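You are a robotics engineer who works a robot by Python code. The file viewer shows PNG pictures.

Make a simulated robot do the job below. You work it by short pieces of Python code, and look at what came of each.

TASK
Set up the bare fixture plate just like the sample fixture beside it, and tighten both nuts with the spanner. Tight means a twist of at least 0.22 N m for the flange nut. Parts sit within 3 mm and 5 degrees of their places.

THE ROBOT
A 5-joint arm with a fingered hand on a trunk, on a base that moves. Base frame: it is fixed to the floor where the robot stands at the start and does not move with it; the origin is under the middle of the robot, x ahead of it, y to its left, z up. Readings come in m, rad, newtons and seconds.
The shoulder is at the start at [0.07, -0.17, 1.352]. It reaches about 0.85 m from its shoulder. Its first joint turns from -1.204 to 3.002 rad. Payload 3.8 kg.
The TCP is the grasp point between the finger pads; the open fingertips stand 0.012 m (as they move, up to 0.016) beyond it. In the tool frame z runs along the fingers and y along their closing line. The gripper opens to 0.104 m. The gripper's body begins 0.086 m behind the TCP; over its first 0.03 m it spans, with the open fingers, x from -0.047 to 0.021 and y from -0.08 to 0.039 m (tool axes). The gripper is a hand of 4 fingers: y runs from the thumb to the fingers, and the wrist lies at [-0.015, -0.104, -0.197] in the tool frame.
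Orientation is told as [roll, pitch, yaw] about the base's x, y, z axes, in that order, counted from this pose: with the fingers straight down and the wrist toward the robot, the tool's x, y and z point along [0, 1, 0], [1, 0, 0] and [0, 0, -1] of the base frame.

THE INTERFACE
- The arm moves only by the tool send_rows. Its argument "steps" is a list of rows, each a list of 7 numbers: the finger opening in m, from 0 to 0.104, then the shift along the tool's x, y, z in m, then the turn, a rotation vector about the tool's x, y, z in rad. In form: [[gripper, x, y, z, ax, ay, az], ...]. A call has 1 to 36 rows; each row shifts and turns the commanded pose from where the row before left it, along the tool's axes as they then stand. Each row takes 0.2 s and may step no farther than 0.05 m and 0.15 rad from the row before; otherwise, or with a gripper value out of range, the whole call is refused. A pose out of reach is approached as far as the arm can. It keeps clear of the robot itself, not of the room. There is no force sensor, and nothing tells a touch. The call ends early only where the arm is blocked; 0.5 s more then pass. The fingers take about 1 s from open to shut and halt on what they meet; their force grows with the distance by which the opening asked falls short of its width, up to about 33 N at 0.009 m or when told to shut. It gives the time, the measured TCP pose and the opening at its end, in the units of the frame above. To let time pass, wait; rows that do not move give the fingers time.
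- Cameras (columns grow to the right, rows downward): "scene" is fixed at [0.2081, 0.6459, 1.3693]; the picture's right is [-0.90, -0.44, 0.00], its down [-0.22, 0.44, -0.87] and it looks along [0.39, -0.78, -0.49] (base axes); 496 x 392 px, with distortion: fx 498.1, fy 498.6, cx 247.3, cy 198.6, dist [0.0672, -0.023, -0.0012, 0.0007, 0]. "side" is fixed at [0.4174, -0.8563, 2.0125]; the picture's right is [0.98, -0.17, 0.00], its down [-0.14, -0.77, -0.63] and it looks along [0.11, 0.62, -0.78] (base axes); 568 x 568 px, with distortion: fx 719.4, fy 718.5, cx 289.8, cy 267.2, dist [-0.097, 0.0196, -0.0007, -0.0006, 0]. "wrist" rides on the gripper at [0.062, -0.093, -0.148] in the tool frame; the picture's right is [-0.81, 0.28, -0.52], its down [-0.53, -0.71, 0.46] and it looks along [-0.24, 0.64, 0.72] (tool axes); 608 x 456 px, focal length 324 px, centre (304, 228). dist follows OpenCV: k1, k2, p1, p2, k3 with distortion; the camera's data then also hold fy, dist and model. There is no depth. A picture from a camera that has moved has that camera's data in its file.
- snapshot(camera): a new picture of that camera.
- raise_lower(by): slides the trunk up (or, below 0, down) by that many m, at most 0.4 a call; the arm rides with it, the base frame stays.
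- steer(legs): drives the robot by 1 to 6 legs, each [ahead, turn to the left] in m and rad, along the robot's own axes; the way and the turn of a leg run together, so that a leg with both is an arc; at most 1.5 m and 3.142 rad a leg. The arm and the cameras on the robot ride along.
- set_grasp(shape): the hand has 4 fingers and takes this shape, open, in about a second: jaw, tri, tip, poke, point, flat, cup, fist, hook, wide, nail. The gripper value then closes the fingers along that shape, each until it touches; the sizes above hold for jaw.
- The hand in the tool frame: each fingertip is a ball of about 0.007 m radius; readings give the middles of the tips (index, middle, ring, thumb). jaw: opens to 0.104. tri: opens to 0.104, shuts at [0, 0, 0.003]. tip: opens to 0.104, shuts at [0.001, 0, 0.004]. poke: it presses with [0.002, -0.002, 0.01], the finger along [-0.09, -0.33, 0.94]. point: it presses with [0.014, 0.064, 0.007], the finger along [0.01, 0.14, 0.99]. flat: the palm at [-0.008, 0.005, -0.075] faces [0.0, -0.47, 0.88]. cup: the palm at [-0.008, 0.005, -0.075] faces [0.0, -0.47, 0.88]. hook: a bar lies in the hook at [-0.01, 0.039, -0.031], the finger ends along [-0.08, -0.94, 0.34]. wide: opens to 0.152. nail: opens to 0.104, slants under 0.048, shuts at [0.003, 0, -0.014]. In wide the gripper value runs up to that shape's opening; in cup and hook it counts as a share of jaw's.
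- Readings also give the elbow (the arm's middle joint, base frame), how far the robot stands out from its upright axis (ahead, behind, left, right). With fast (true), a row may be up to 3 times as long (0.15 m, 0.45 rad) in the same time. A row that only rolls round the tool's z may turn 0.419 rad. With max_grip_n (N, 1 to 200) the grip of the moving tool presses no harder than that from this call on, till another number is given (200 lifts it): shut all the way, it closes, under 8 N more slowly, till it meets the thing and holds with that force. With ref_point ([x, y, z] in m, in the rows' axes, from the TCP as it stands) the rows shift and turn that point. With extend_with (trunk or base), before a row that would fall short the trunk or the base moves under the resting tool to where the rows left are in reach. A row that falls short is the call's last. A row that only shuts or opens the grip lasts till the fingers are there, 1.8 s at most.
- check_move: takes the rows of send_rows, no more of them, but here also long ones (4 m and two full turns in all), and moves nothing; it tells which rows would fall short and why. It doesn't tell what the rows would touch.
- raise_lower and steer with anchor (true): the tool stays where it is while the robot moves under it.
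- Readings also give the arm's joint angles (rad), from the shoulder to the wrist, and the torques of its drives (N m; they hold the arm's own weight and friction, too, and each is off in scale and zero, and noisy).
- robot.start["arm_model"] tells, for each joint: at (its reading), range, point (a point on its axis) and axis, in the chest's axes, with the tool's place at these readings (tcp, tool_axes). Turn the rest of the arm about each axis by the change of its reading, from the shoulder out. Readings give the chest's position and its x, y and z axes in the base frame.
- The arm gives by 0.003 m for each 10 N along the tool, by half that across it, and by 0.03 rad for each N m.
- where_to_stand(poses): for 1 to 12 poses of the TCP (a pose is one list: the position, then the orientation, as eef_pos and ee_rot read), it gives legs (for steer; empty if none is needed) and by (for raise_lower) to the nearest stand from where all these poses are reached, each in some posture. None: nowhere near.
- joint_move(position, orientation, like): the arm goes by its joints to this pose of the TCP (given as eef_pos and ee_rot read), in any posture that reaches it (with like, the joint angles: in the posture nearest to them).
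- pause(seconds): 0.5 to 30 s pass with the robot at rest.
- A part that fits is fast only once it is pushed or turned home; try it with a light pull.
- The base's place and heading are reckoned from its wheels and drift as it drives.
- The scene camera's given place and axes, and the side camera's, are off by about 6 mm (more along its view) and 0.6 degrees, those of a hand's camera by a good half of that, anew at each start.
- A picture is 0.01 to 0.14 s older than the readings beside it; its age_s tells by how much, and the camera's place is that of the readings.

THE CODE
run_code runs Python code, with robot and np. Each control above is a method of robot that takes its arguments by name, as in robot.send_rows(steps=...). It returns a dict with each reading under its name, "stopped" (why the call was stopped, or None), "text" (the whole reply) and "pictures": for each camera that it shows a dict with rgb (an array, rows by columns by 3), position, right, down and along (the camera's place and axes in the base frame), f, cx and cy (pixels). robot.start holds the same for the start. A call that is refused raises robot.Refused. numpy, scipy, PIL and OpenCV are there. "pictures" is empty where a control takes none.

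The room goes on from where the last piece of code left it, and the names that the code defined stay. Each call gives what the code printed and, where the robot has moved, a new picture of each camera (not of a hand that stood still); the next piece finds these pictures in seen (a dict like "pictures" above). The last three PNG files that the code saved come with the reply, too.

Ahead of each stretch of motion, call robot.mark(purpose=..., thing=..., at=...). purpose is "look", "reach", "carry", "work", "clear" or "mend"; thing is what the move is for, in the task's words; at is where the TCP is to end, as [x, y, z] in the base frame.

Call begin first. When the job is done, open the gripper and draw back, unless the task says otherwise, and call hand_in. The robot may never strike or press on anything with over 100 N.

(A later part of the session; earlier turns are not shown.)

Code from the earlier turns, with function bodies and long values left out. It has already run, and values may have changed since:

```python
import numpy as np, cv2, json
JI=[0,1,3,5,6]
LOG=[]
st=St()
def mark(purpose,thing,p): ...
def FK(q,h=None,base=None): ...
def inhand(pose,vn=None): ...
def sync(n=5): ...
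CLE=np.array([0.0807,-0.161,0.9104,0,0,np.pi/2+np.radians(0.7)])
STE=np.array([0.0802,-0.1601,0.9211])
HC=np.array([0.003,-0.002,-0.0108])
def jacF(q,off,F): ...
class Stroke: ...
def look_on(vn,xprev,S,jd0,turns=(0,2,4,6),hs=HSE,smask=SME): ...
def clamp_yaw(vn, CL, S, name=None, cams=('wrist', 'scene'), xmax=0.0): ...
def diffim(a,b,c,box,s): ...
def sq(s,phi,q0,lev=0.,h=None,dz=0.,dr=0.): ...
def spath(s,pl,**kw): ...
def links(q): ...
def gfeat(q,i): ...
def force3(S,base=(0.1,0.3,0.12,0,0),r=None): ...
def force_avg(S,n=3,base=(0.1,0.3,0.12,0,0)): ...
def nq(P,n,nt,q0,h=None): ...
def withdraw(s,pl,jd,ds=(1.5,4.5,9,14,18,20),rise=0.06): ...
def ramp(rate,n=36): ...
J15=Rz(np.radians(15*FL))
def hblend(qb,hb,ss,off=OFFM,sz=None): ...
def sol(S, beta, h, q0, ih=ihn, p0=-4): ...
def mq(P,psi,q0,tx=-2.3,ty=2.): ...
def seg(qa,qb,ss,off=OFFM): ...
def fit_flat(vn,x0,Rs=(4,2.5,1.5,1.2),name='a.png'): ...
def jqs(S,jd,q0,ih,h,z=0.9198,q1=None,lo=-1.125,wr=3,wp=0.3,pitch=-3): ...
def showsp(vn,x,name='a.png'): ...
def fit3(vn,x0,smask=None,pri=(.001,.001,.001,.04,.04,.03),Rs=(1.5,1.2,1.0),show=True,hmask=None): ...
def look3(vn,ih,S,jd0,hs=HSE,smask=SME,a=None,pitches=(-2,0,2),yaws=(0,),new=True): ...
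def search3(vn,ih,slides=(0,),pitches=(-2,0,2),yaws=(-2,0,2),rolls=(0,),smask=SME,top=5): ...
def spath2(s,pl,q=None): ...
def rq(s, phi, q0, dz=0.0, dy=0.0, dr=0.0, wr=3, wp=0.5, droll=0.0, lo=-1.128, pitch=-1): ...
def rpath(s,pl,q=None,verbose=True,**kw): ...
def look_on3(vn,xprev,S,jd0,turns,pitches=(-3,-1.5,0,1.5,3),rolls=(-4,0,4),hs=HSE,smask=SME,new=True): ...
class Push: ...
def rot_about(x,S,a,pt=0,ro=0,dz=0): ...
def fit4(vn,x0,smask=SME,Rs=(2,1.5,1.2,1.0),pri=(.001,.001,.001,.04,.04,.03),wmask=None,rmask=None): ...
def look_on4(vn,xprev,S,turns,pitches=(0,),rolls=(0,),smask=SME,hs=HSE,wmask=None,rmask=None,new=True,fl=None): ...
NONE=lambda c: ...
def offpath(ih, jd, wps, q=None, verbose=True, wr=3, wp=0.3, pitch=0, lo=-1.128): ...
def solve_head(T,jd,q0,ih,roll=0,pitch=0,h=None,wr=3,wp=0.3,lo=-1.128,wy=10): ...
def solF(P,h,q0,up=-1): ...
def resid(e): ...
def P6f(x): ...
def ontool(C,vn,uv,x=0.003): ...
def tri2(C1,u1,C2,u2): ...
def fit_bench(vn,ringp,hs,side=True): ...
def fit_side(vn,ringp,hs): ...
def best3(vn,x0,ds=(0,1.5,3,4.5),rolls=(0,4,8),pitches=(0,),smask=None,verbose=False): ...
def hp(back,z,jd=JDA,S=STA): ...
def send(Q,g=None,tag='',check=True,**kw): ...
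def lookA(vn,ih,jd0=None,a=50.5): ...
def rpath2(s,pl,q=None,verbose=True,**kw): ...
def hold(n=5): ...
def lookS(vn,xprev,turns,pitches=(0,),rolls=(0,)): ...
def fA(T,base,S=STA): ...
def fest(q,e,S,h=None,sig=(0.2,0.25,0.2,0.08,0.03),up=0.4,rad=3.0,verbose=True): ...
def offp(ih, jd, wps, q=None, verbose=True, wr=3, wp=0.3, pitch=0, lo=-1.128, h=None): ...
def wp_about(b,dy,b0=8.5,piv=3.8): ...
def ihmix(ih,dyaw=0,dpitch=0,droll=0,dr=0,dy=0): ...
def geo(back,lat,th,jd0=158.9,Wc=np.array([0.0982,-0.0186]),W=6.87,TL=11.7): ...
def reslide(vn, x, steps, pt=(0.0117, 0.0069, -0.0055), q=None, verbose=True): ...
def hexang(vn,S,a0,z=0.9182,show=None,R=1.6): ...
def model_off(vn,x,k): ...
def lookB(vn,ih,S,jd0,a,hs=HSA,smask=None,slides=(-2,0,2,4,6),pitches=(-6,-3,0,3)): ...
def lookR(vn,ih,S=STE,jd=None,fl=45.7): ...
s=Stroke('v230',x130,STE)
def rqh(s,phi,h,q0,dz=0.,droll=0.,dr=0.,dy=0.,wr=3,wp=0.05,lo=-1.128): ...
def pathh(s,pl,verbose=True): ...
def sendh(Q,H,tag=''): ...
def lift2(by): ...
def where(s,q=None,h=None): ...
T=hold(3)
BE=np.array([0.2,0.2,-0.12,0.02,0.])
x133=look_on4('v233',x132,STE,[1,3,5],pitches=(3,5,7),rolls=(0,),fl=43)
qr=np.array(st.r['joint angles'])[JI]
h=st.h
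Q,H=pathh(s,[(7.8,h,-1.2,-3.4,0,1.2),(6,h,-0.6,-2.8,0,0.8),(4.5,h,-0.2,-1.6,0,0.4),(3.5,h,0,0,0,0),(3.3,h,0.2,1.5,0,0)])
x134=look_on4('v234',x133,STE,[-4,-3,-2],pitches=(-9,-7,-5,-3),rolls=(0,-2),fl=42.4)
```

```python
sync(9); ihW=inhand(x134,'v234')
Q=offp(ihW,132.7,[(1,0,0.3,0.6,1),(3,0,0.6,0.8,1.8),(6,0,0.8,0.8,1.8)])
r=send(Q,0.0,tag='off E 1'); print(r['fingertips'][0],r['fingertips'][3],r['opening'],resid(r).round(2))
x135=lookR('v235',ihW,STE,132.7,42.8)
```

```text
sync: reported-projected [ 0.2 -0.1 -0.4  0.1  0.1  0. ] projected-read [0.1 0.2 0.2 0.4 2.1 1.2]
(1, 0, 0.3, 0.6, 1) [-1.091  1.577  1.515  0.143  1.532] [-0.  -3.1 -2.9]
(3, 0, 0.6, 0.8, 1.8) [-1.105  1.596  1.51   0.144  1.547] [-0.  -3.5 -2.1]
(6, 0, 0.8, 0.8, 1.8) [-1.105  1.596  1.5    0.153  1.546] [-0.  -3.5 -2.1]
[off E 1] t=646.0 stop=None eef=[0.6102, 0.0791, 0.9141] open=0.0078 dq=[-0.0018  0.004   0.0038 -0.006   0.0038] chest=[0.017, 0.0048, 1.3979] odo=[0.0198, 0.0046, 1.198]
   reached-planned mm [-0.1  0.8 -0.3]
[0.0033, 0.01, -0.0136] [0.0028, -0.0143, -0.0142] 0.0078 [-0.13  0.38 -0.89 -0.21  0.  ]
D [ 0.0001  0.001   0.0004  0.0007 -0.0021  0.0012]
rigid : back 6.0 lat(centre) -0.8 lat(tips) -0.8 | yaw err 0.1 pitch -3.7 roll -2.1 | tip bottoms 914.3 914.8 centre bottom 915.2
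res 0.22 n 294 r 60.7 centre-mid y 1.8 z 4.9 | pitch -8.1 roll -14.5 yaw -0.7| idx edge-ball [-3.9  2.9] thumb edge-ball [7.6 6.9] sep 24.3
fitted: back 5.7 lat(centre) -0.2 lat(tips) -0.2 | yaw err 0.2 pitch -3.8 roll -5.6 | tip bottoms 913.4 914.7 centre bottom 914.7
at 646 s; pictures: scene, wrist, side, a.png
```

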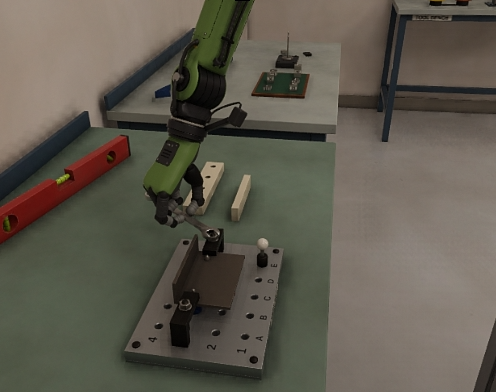

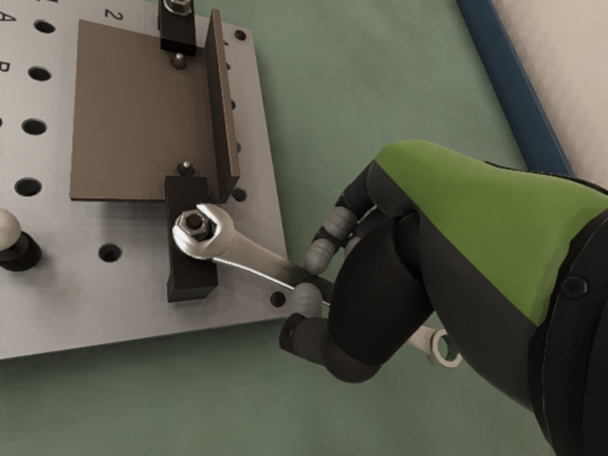

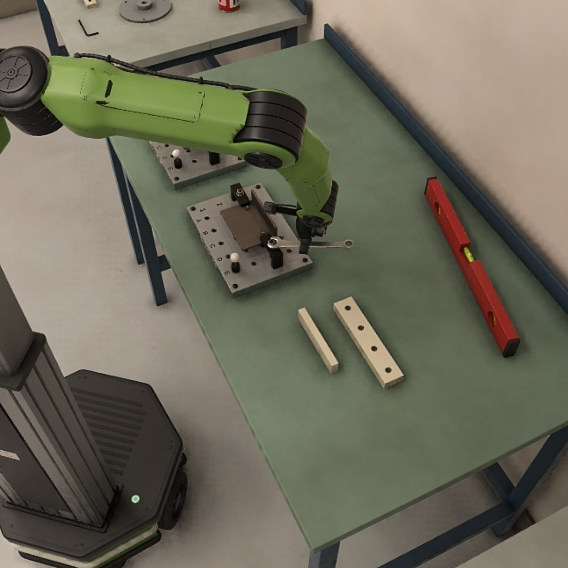

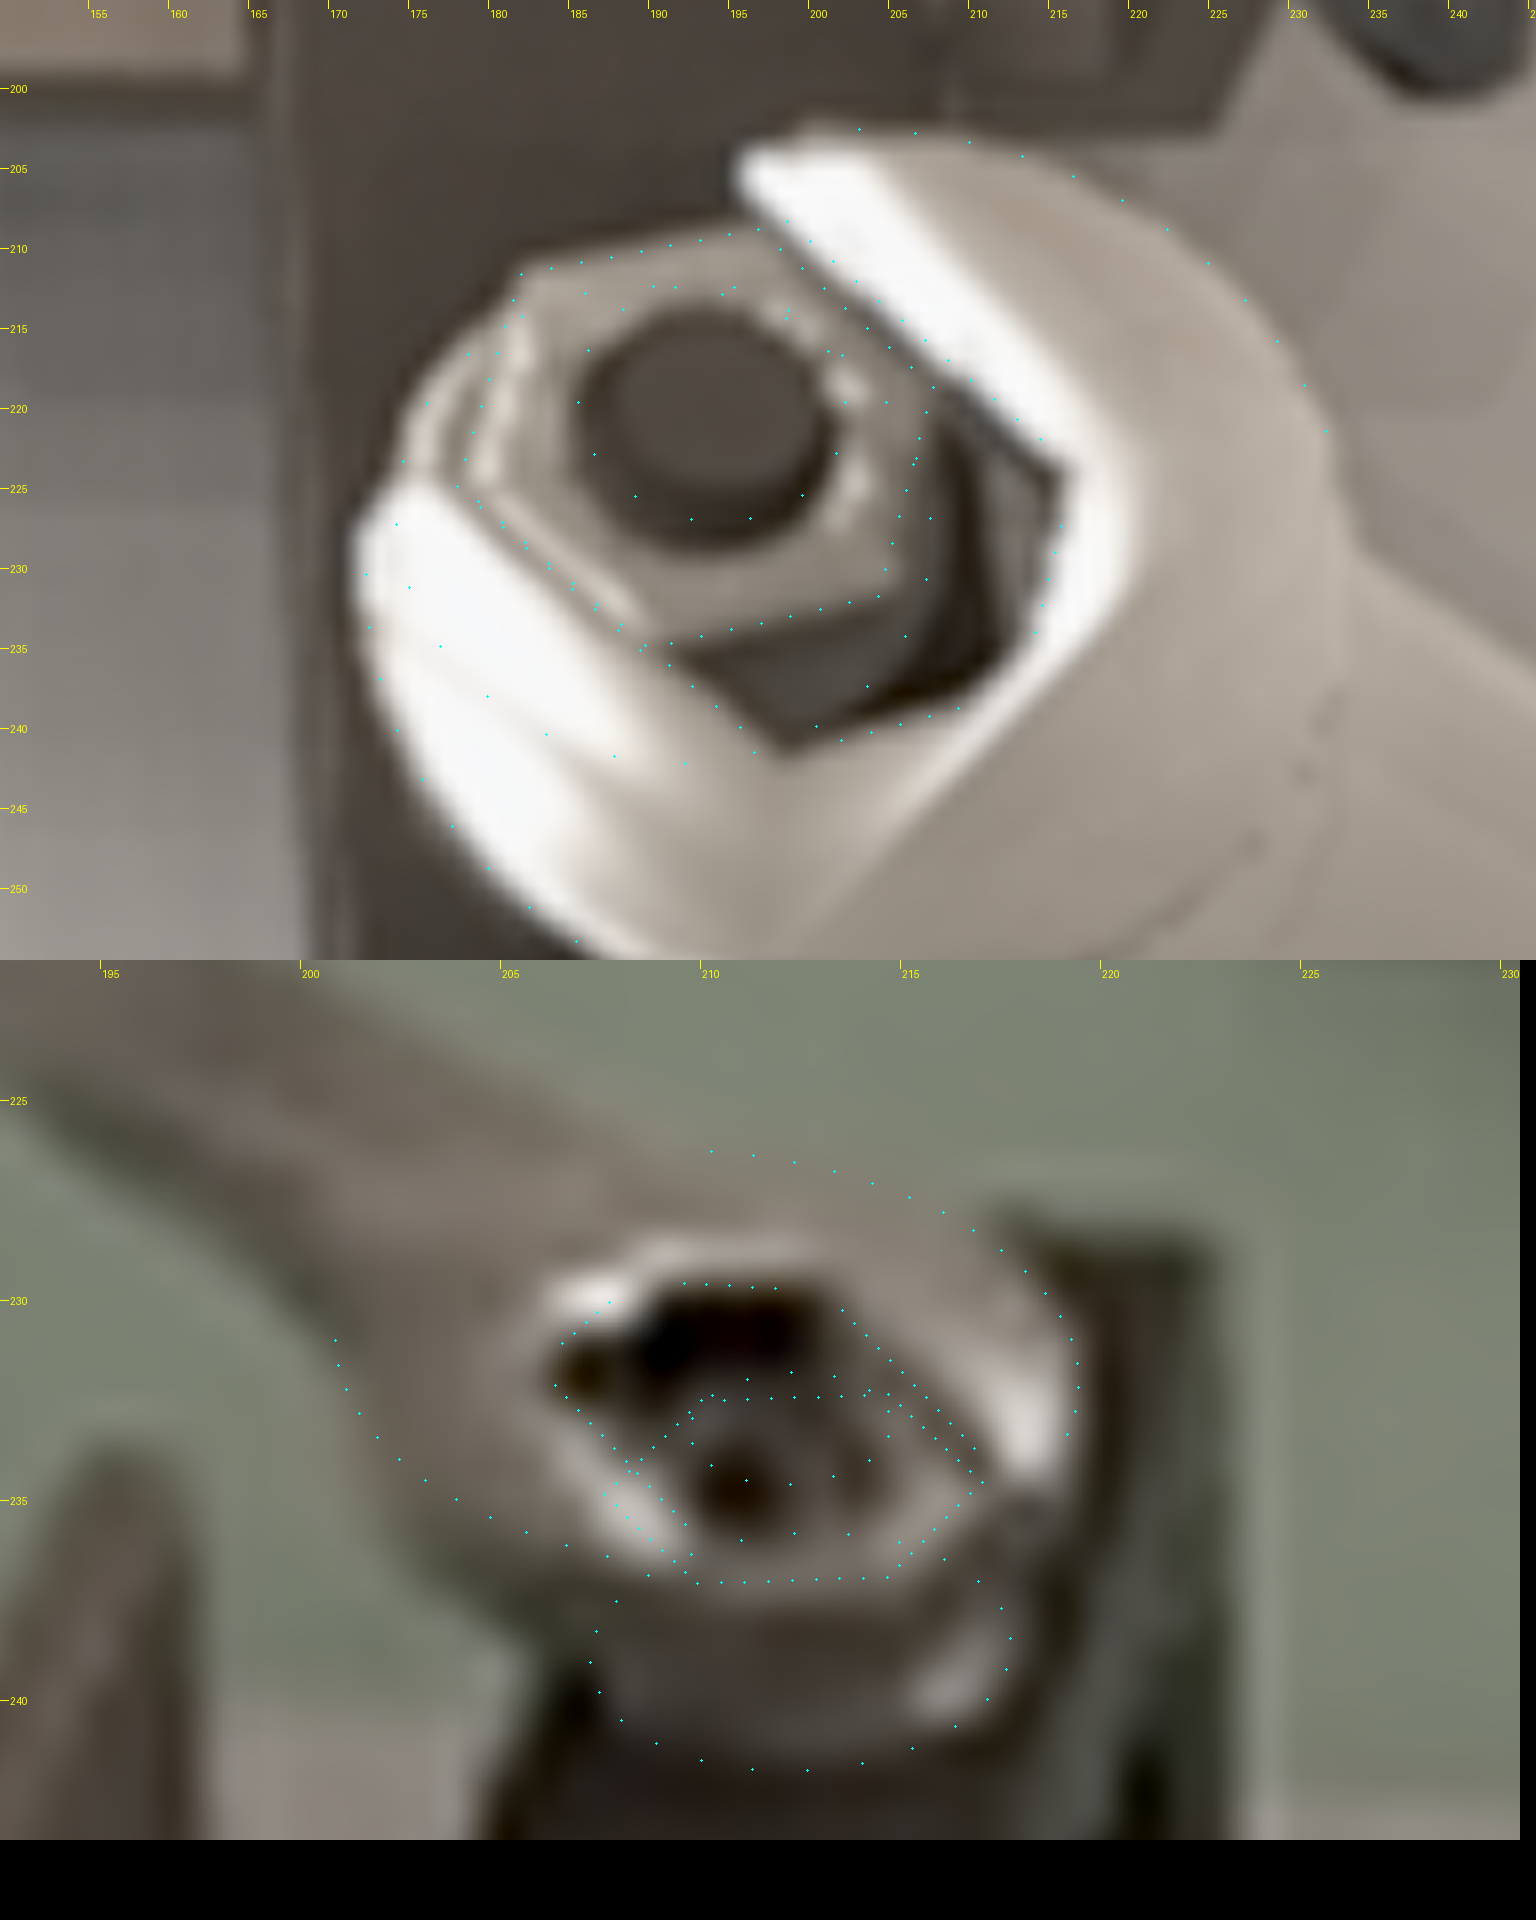

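```python
ihW=inhand(x135,'v235')
Q=offp(ihW,132.7,[(2.5,0.3,0.3,0,0.8),(5.5,0.4,0.6,0,1.2),(9,0.4,1.0,0,1.2),(13,0.4,1.8,0,1.2)])
r=send(Q,0.0,tag='off E 2'); print(r['fingertips'][0],r['fingertips'][3],r['opening'],resid(r).round(2))
x136=lookR('v236',ihW,STE,132.7,42.8); _=hexang('v236',STE,42.8)
```

```text
(2.5, 0.3, 0.3, 0, 0.8) [-1.118  1.613  1.492  0.159  1.563] [-0.  -3.8 -4.8]
(5.5, 0.4, 0.6, 0, 1.2) [-1.125  1.621  1.483  0.167  1.571] [-0.  -4.  -4.4]
(9, 0.4, 1.0, 0, 1.2) [-1.125  1.62   1.471  0.178  1.57 ] [-0.  -4.1 -4.4]
(13, 0.4, 1.8, 0, 1.2) [-1.125  1.619  1.456  0.193  1.569] [-0.  -4.  -4.4]
[off E 2] t=647.0 stop=None eef=[0.6208, 0.0729, 0.9155] open=0.0079 dq=[0.001  0.0019 0.0031 0.0036 0.002 ] chest=[0.0153, 0.0063, 1.3968] odo=[0.0198, 0.0047, 1.198]
   reached-planned mm [-1.2  2.3 -0.6]
[0.004, 0.0102, -0.0144] [0.0028, -0.0143, -0.0142] 0.0079 [-1.15 -0.41 -2.07 -0.65 -0.2 ]
D [ 0.0004  0.0011  0.0007  0.0006 -0.0024  0.0005]
rigid : back 17.2 lat(centre) -0.2 lat(tips) -0.1 | yaw err 0.4 pitch -3.7 roll -4.5 | tip bottoms 915.5 916.5 centre bottom 916.7
res 0.48 n 244 r 60.8 centre-mid y 2.5 z 5.7 | pitch -8.6 roll -22.5 yaw -0.1| idx edge-ball [-3.7  3.2] thumb edge-ball [8.6 8.1] sep 24.5
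fitted: back 16.5 lat(centre) -1.4 lat(tips) -1.3 | yaw err 0.2 pitch -2.2 roll -12.4 | tip bottoms 913.9 916.7 centre bottom 915.7
v236 offset [-0.12 -0.21] flats 43.3 af 12.65 [31. 60. 74. 40. 36. 34.]
at 647 s; pictures: scene, wrist, side, a.png
```

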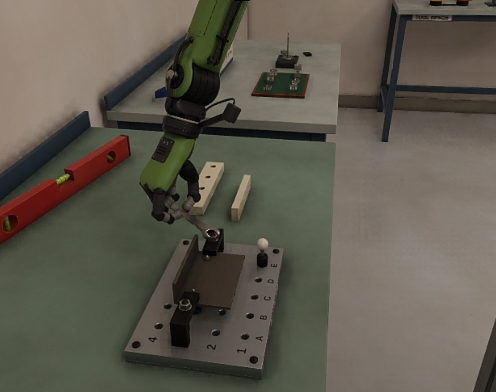

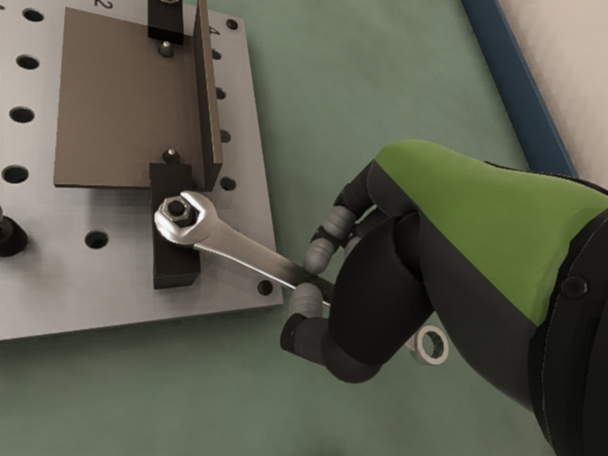

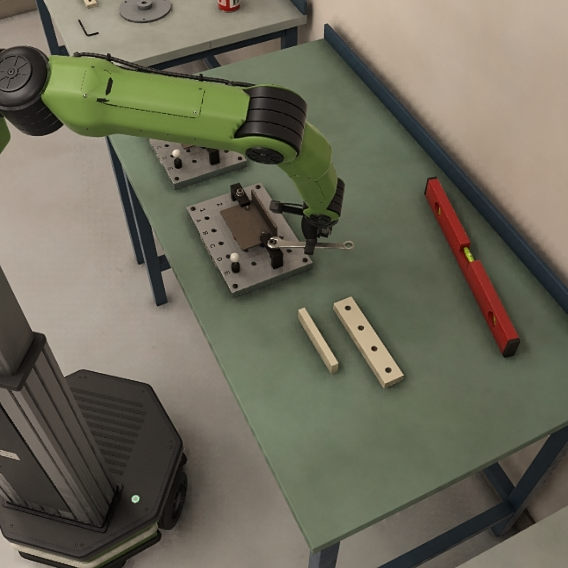

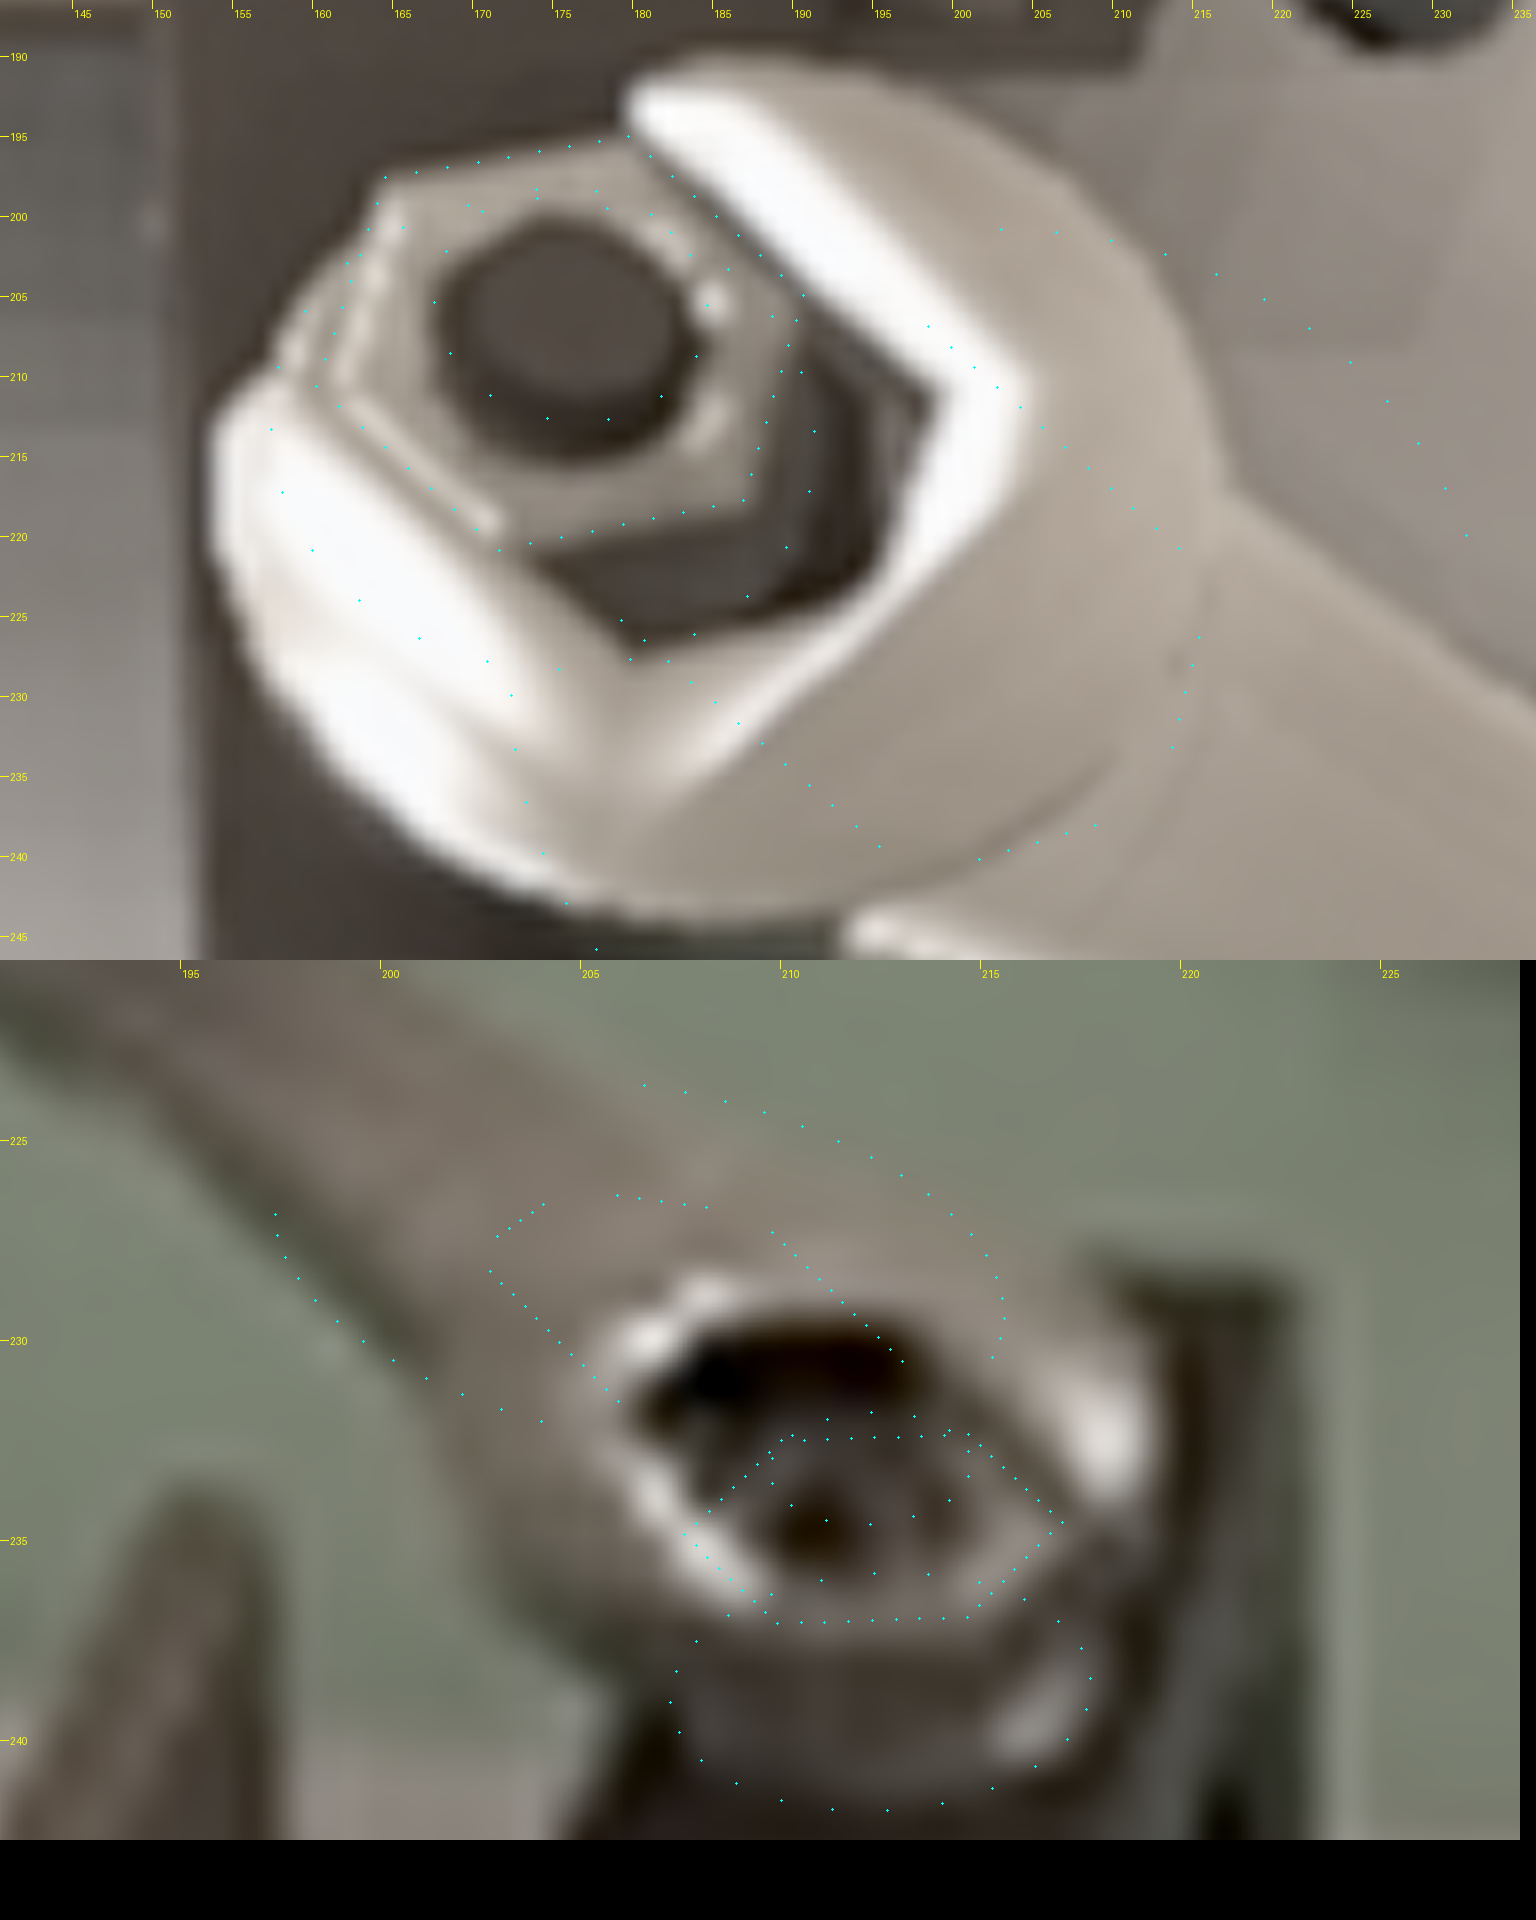

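```python
x136=look_on4('v236',x135,STE,[-2,-1,0,1,2],pitches=(-2,0,2),rolls=(0,-2),fl=43,new=False)
qr=np.array(st.r['joint angles'])[JI]; fest(qr,resid(st.r)-BE,STE,st.h)
```

```text
D [ 0.0004  0.0011  0.0007  0.0006 -0.0024  0.0005]
res 0.25 n 303 r 71.5 centre-mid y 1.7 z 5.1 | pitch -8.8 roll -13.4 yaw 1.6| idx edge-ball [-4.1  3.7] thumb edge-ball [7.6 6.5] sep 24.5
jaw dir 130.9 back 6.1 lat(centre) -0.0 lat(tips) -0.0 | yaw err 0.0 pitch -5.1 roll -3.6 | tip bottoms 913.3 914.1 centre bottom 914.6
e [-1.35 -0.61 -1.95 -0.67 -0.2 ] F [2.92 3.77 0.06] +- [0.41 0.27 0.39] r 77.7 twist 0.227 +- 0.031 misfit [-0.04  0.25 -0.1   0.06 -0.04]
at 647 s; pictures: a.png, b.png
```

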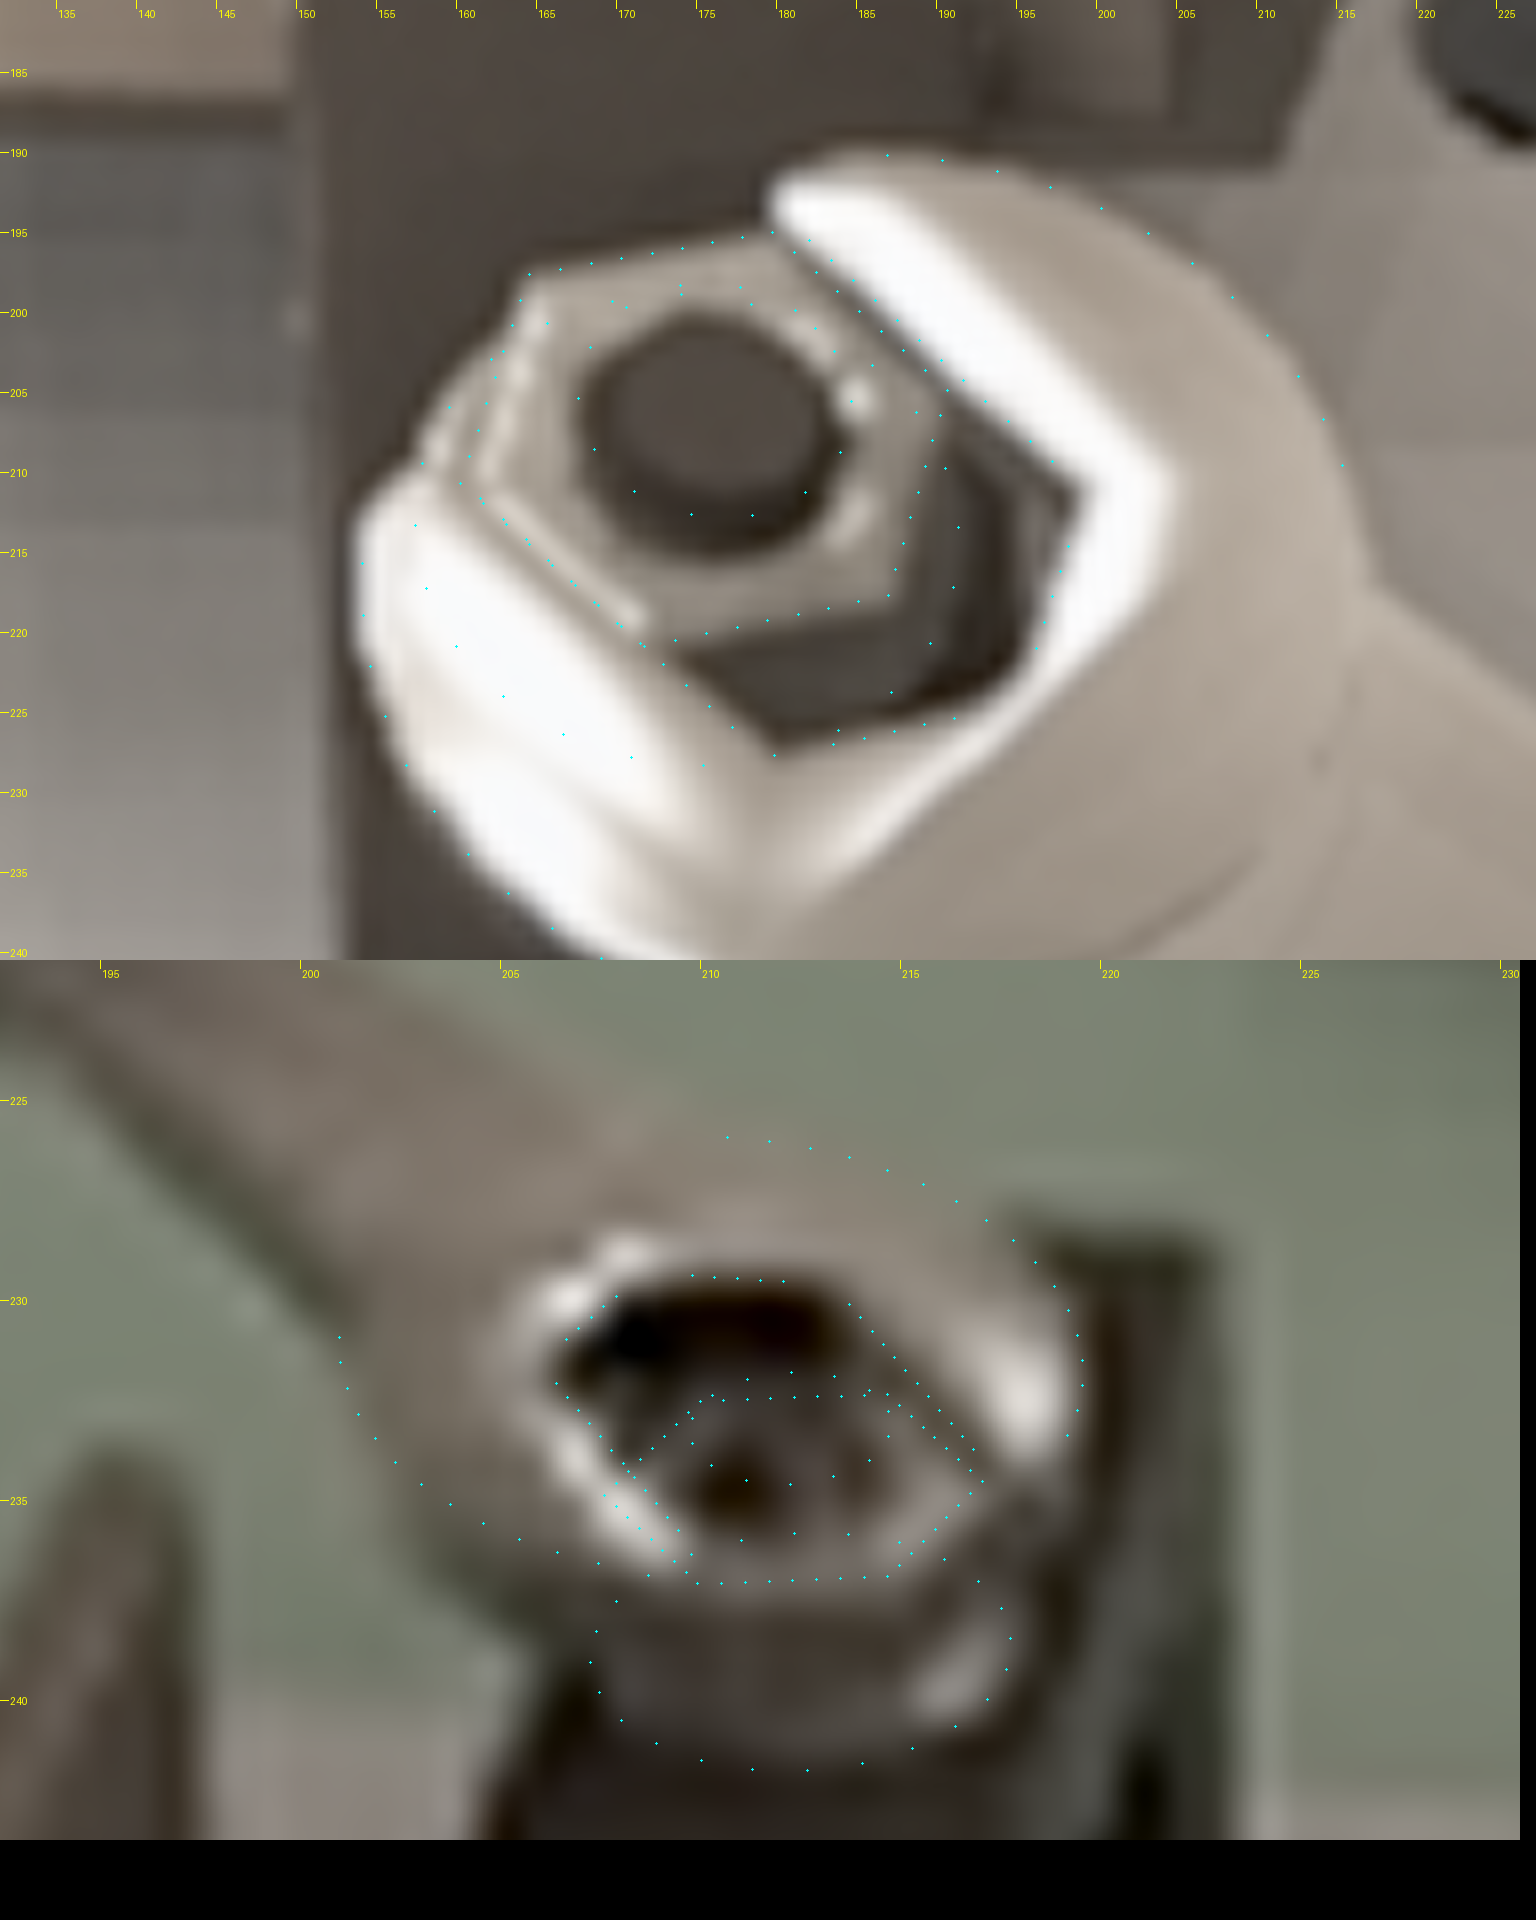

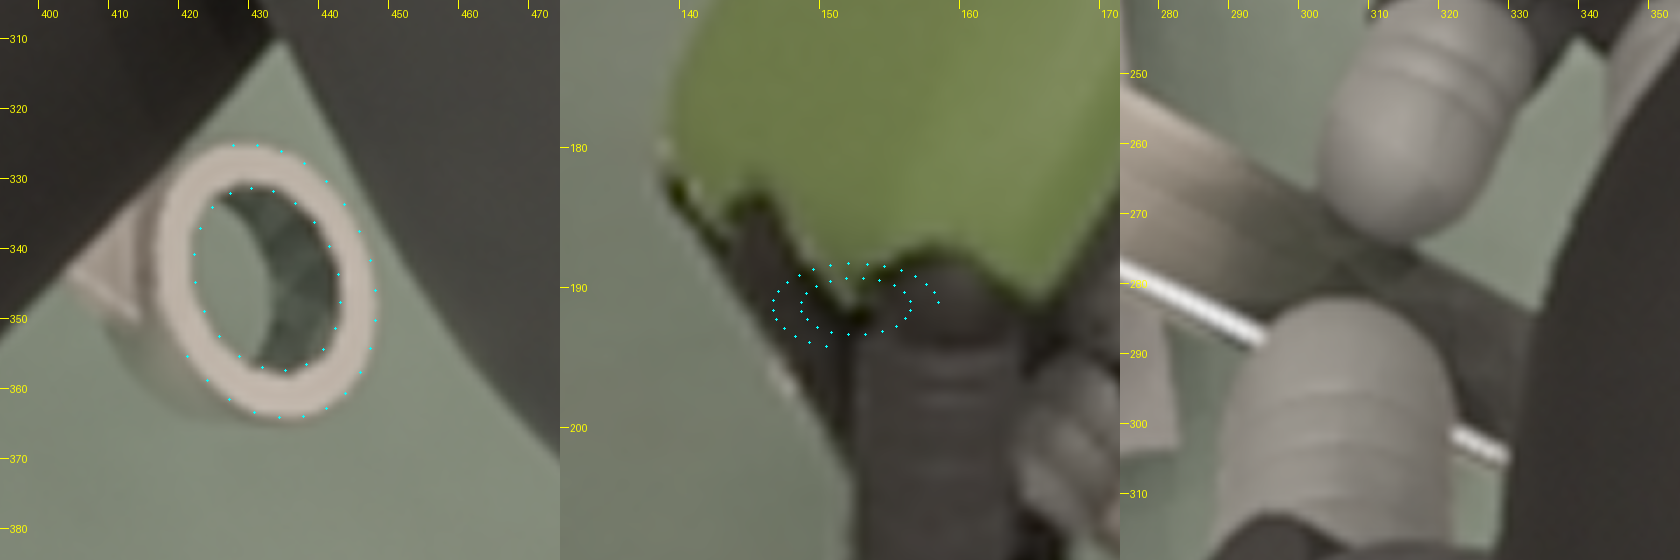

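```python
sync(9); ihW=inhand(x136,'v236')
def slideh(ih,drs,q=None,yaw=None,dz=None,droll=None):
    # head stays where it is commanded; pinch moves along the handle (dr>0: toward the head); yaw>0: spanner turned anticlockwise about the head
    q=st.q if q is None else q; p,R=FK(q); t0=p+R@ih[0]; M0=R@ih[1]@J15; y0=np.degrees(np.arctan2(M0[1,0],M0[0,0])); r0=np.degrees(np.arcsin(M0[2,1])); Q=[]; n=len(drs)
    yaw=np.zeros(n) if yaw is None else yaw; dz=np.zeros(n) if dz is None else dz; droll=np.zeros(n) if droll is None else droll
    for d,y,z,ro in zip(drs,yaw,dz,droll):
        ih2=(ih[0]-ih[1][:,0]*d/1000,ih[1]); q,a=solve_head(t0+[0,0,z/1000],y0+y,q,ih2,r0+ro,0,wp=0.05); Q.append(q); p,R=FK(q); print(d,y,q.round(3),a.round(1),'pinch',((p+R@HC)*1000).round(1))
    return np.array(Q)
p,R=FK(st.q); print(((p+R@HC)*1000).round(1),st.q.round(3))
Q=slideh(ihW,[2.5,5.5,8.5,11.5,14],yaw=[0.2,0.4,0.5,0.5,0.5],dz=[0,-0.2,-0.4,-0.6,-0.8])
```

```text
sync: reported-projected [-0.1  0.   0.1 -0.  -0.  -0. ] projected-read [-1.3 -4.2 -0.1 -5.1  0.6 -2.8]
[ 144.7 -210.5  926. ] [-1.125  1.619  1.448  0.202  1.569]
2.5 0.2 [-1.125  1.619  1.456  0.198  1.566] [-0.  -5.3 -3.5] pinch [ 142.8 -208.9  925.6]
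5.5 0.4 [-1.125  1.618  1.465  0.19   1.563] [-0.  -5.2 -3.5] pinch [ 140.5 -207.   925. ]
8.5 0.5 [-1.125  1.618  1.474  0.183  1.562] [-0.  -5.1 -3.5] pinch [ 138.1 -205.3  924.4]
11.5 0.5 [-1.124  1.616  1.483  0.176  1.561] [-0.  -5.  -3.5] pinch [ 135.6 -203.6  923.8]
14 0.5 [-1.124  1.615  1.491  0.169  1.56 ] [-0.  -4.9 -3.5] pinch [ 133.5 -202.3  923.3]
at 647 s; pictures: scene, wrist, side
```

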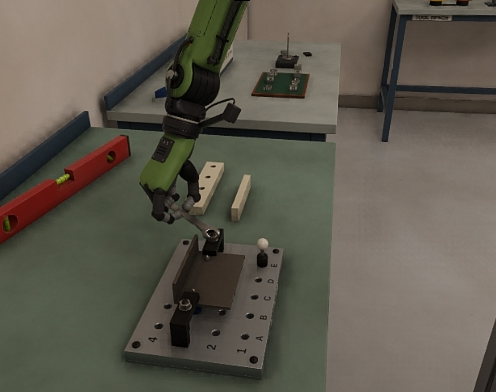

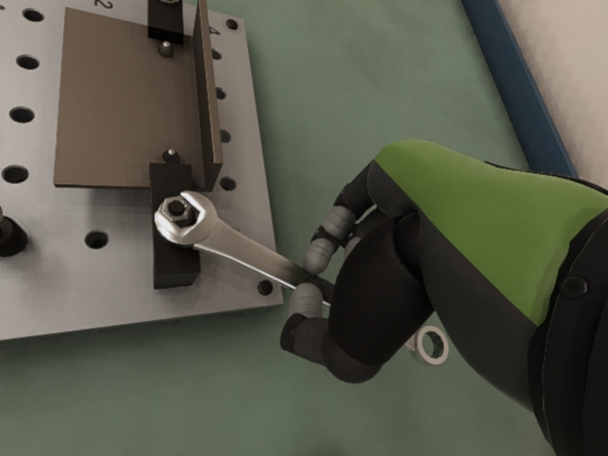

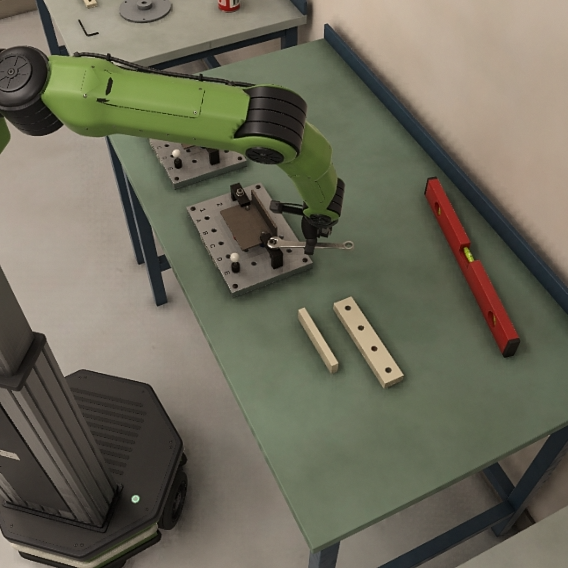

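```python
Q=slideh(ihW,[2.5,5.5,8.5,11.5,14.2,16.5],yaw=[0.1,0.2,0.3,0.3,0.3,0.3],dz=[0,-0.2,-0.4,-0.6,-0.7,-0.8])
mark('mend','spanner: slide the pinch back to the balance point',FK(Q[-1])[0])
r=send(Q,0.0,tag='reslide E3'); print(r['fingertips'][0],r['fingertips'][3],r['opening'],resid(r).round(2))
x137=look_on4('v237',x136,STE,[-1,0,1],pitches=(-2,0,2),rolls=(0,),fl=43)
qr=np.array(st.r['joint angles'])[JI]; fest(qr,resid(st.r)-BE,STE,st.h)
```

```text
2.5 0.1 [-1.125  1.618  1.455  0.198  1.568] [-0.  -5.2 -3.5] pinch [ 142.8 -209.   925.6]
5.5 0.2 [-1.124  1.617  1.465  0.191  1.566] [-0.  -5.1 -3.5] pinch [ 140.4 -207.2  924.9]
8.5 0.3 [-1.124  1.616  1.474  0.183  1.564] [-0.  -5.1 -3.5] pinch [ 138.  -205.5  924.3]
11.5 0.3 [-1.124  1.615  1.483  0.176  1.563] [-0.  -4.9 -3.5] pinch [ 135.5 -203.8  923.7]
14.2 0.3 [-1.123  1.613  1.491  0.17   1.563] [-0.  -4.8 -3.5] pinch [ 133.3 -202.3  923.2]
16.5 0.3 [-1.123  1.612  1.498  0.165  1.562] [-0.  -4.7 -3.5] pinch [ 131.4 -201.1  922.8]
[reslide E3] t=648.7 stop=None eef=[0.6082, 0.0755, 0.912] open=0.0072 dq=[-0.0009  0.0062 -0.0009 -0.003   0.0036] chest=[0.0174, 0.0054, 1.3969] odo=[0.0198, 0.0046, 1.198]
   reached-planned mm [1.9 0.6 0.8]
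[0.0026, 0.0098, -0.0136] [0.001, -0.0132, -0.0142] 0.0072 [-1.17 -0.78  1.36  0.69  0.01]
D [-0.0001  0.0003  0.0002 -0.0006 -0.0013  0.0009]
res 0.29 n 305 r 62.0 centre-mid y 2.1 z 4.8 | pitch -6.7 roll -13.7 yaw 1.5| idx edge-ball [-2.9  3. ] thumb edge-ball [7.2 6.7] sep 23.1
jaw dir 130.8 back 5.8 lat(centre) -0.2 lat(tips) -0.2 | yaw err 0.0 pitch -3.0 roll -3.1 | tip bottoms 913.7 914.5 centre bottom 914.6
e [-1.37 -0.98  1.48  0.67  0.01] F [ 2.89 -2.87 -0.01] +- [0.41 0.27 0.39] r 66.6 twist 0.193 +- 0.027 misfit [ 0.04  0.01  0.08  0.01 -0.03]
at 649 s; pictures: scene, wrist, side, a.png, b.png
```

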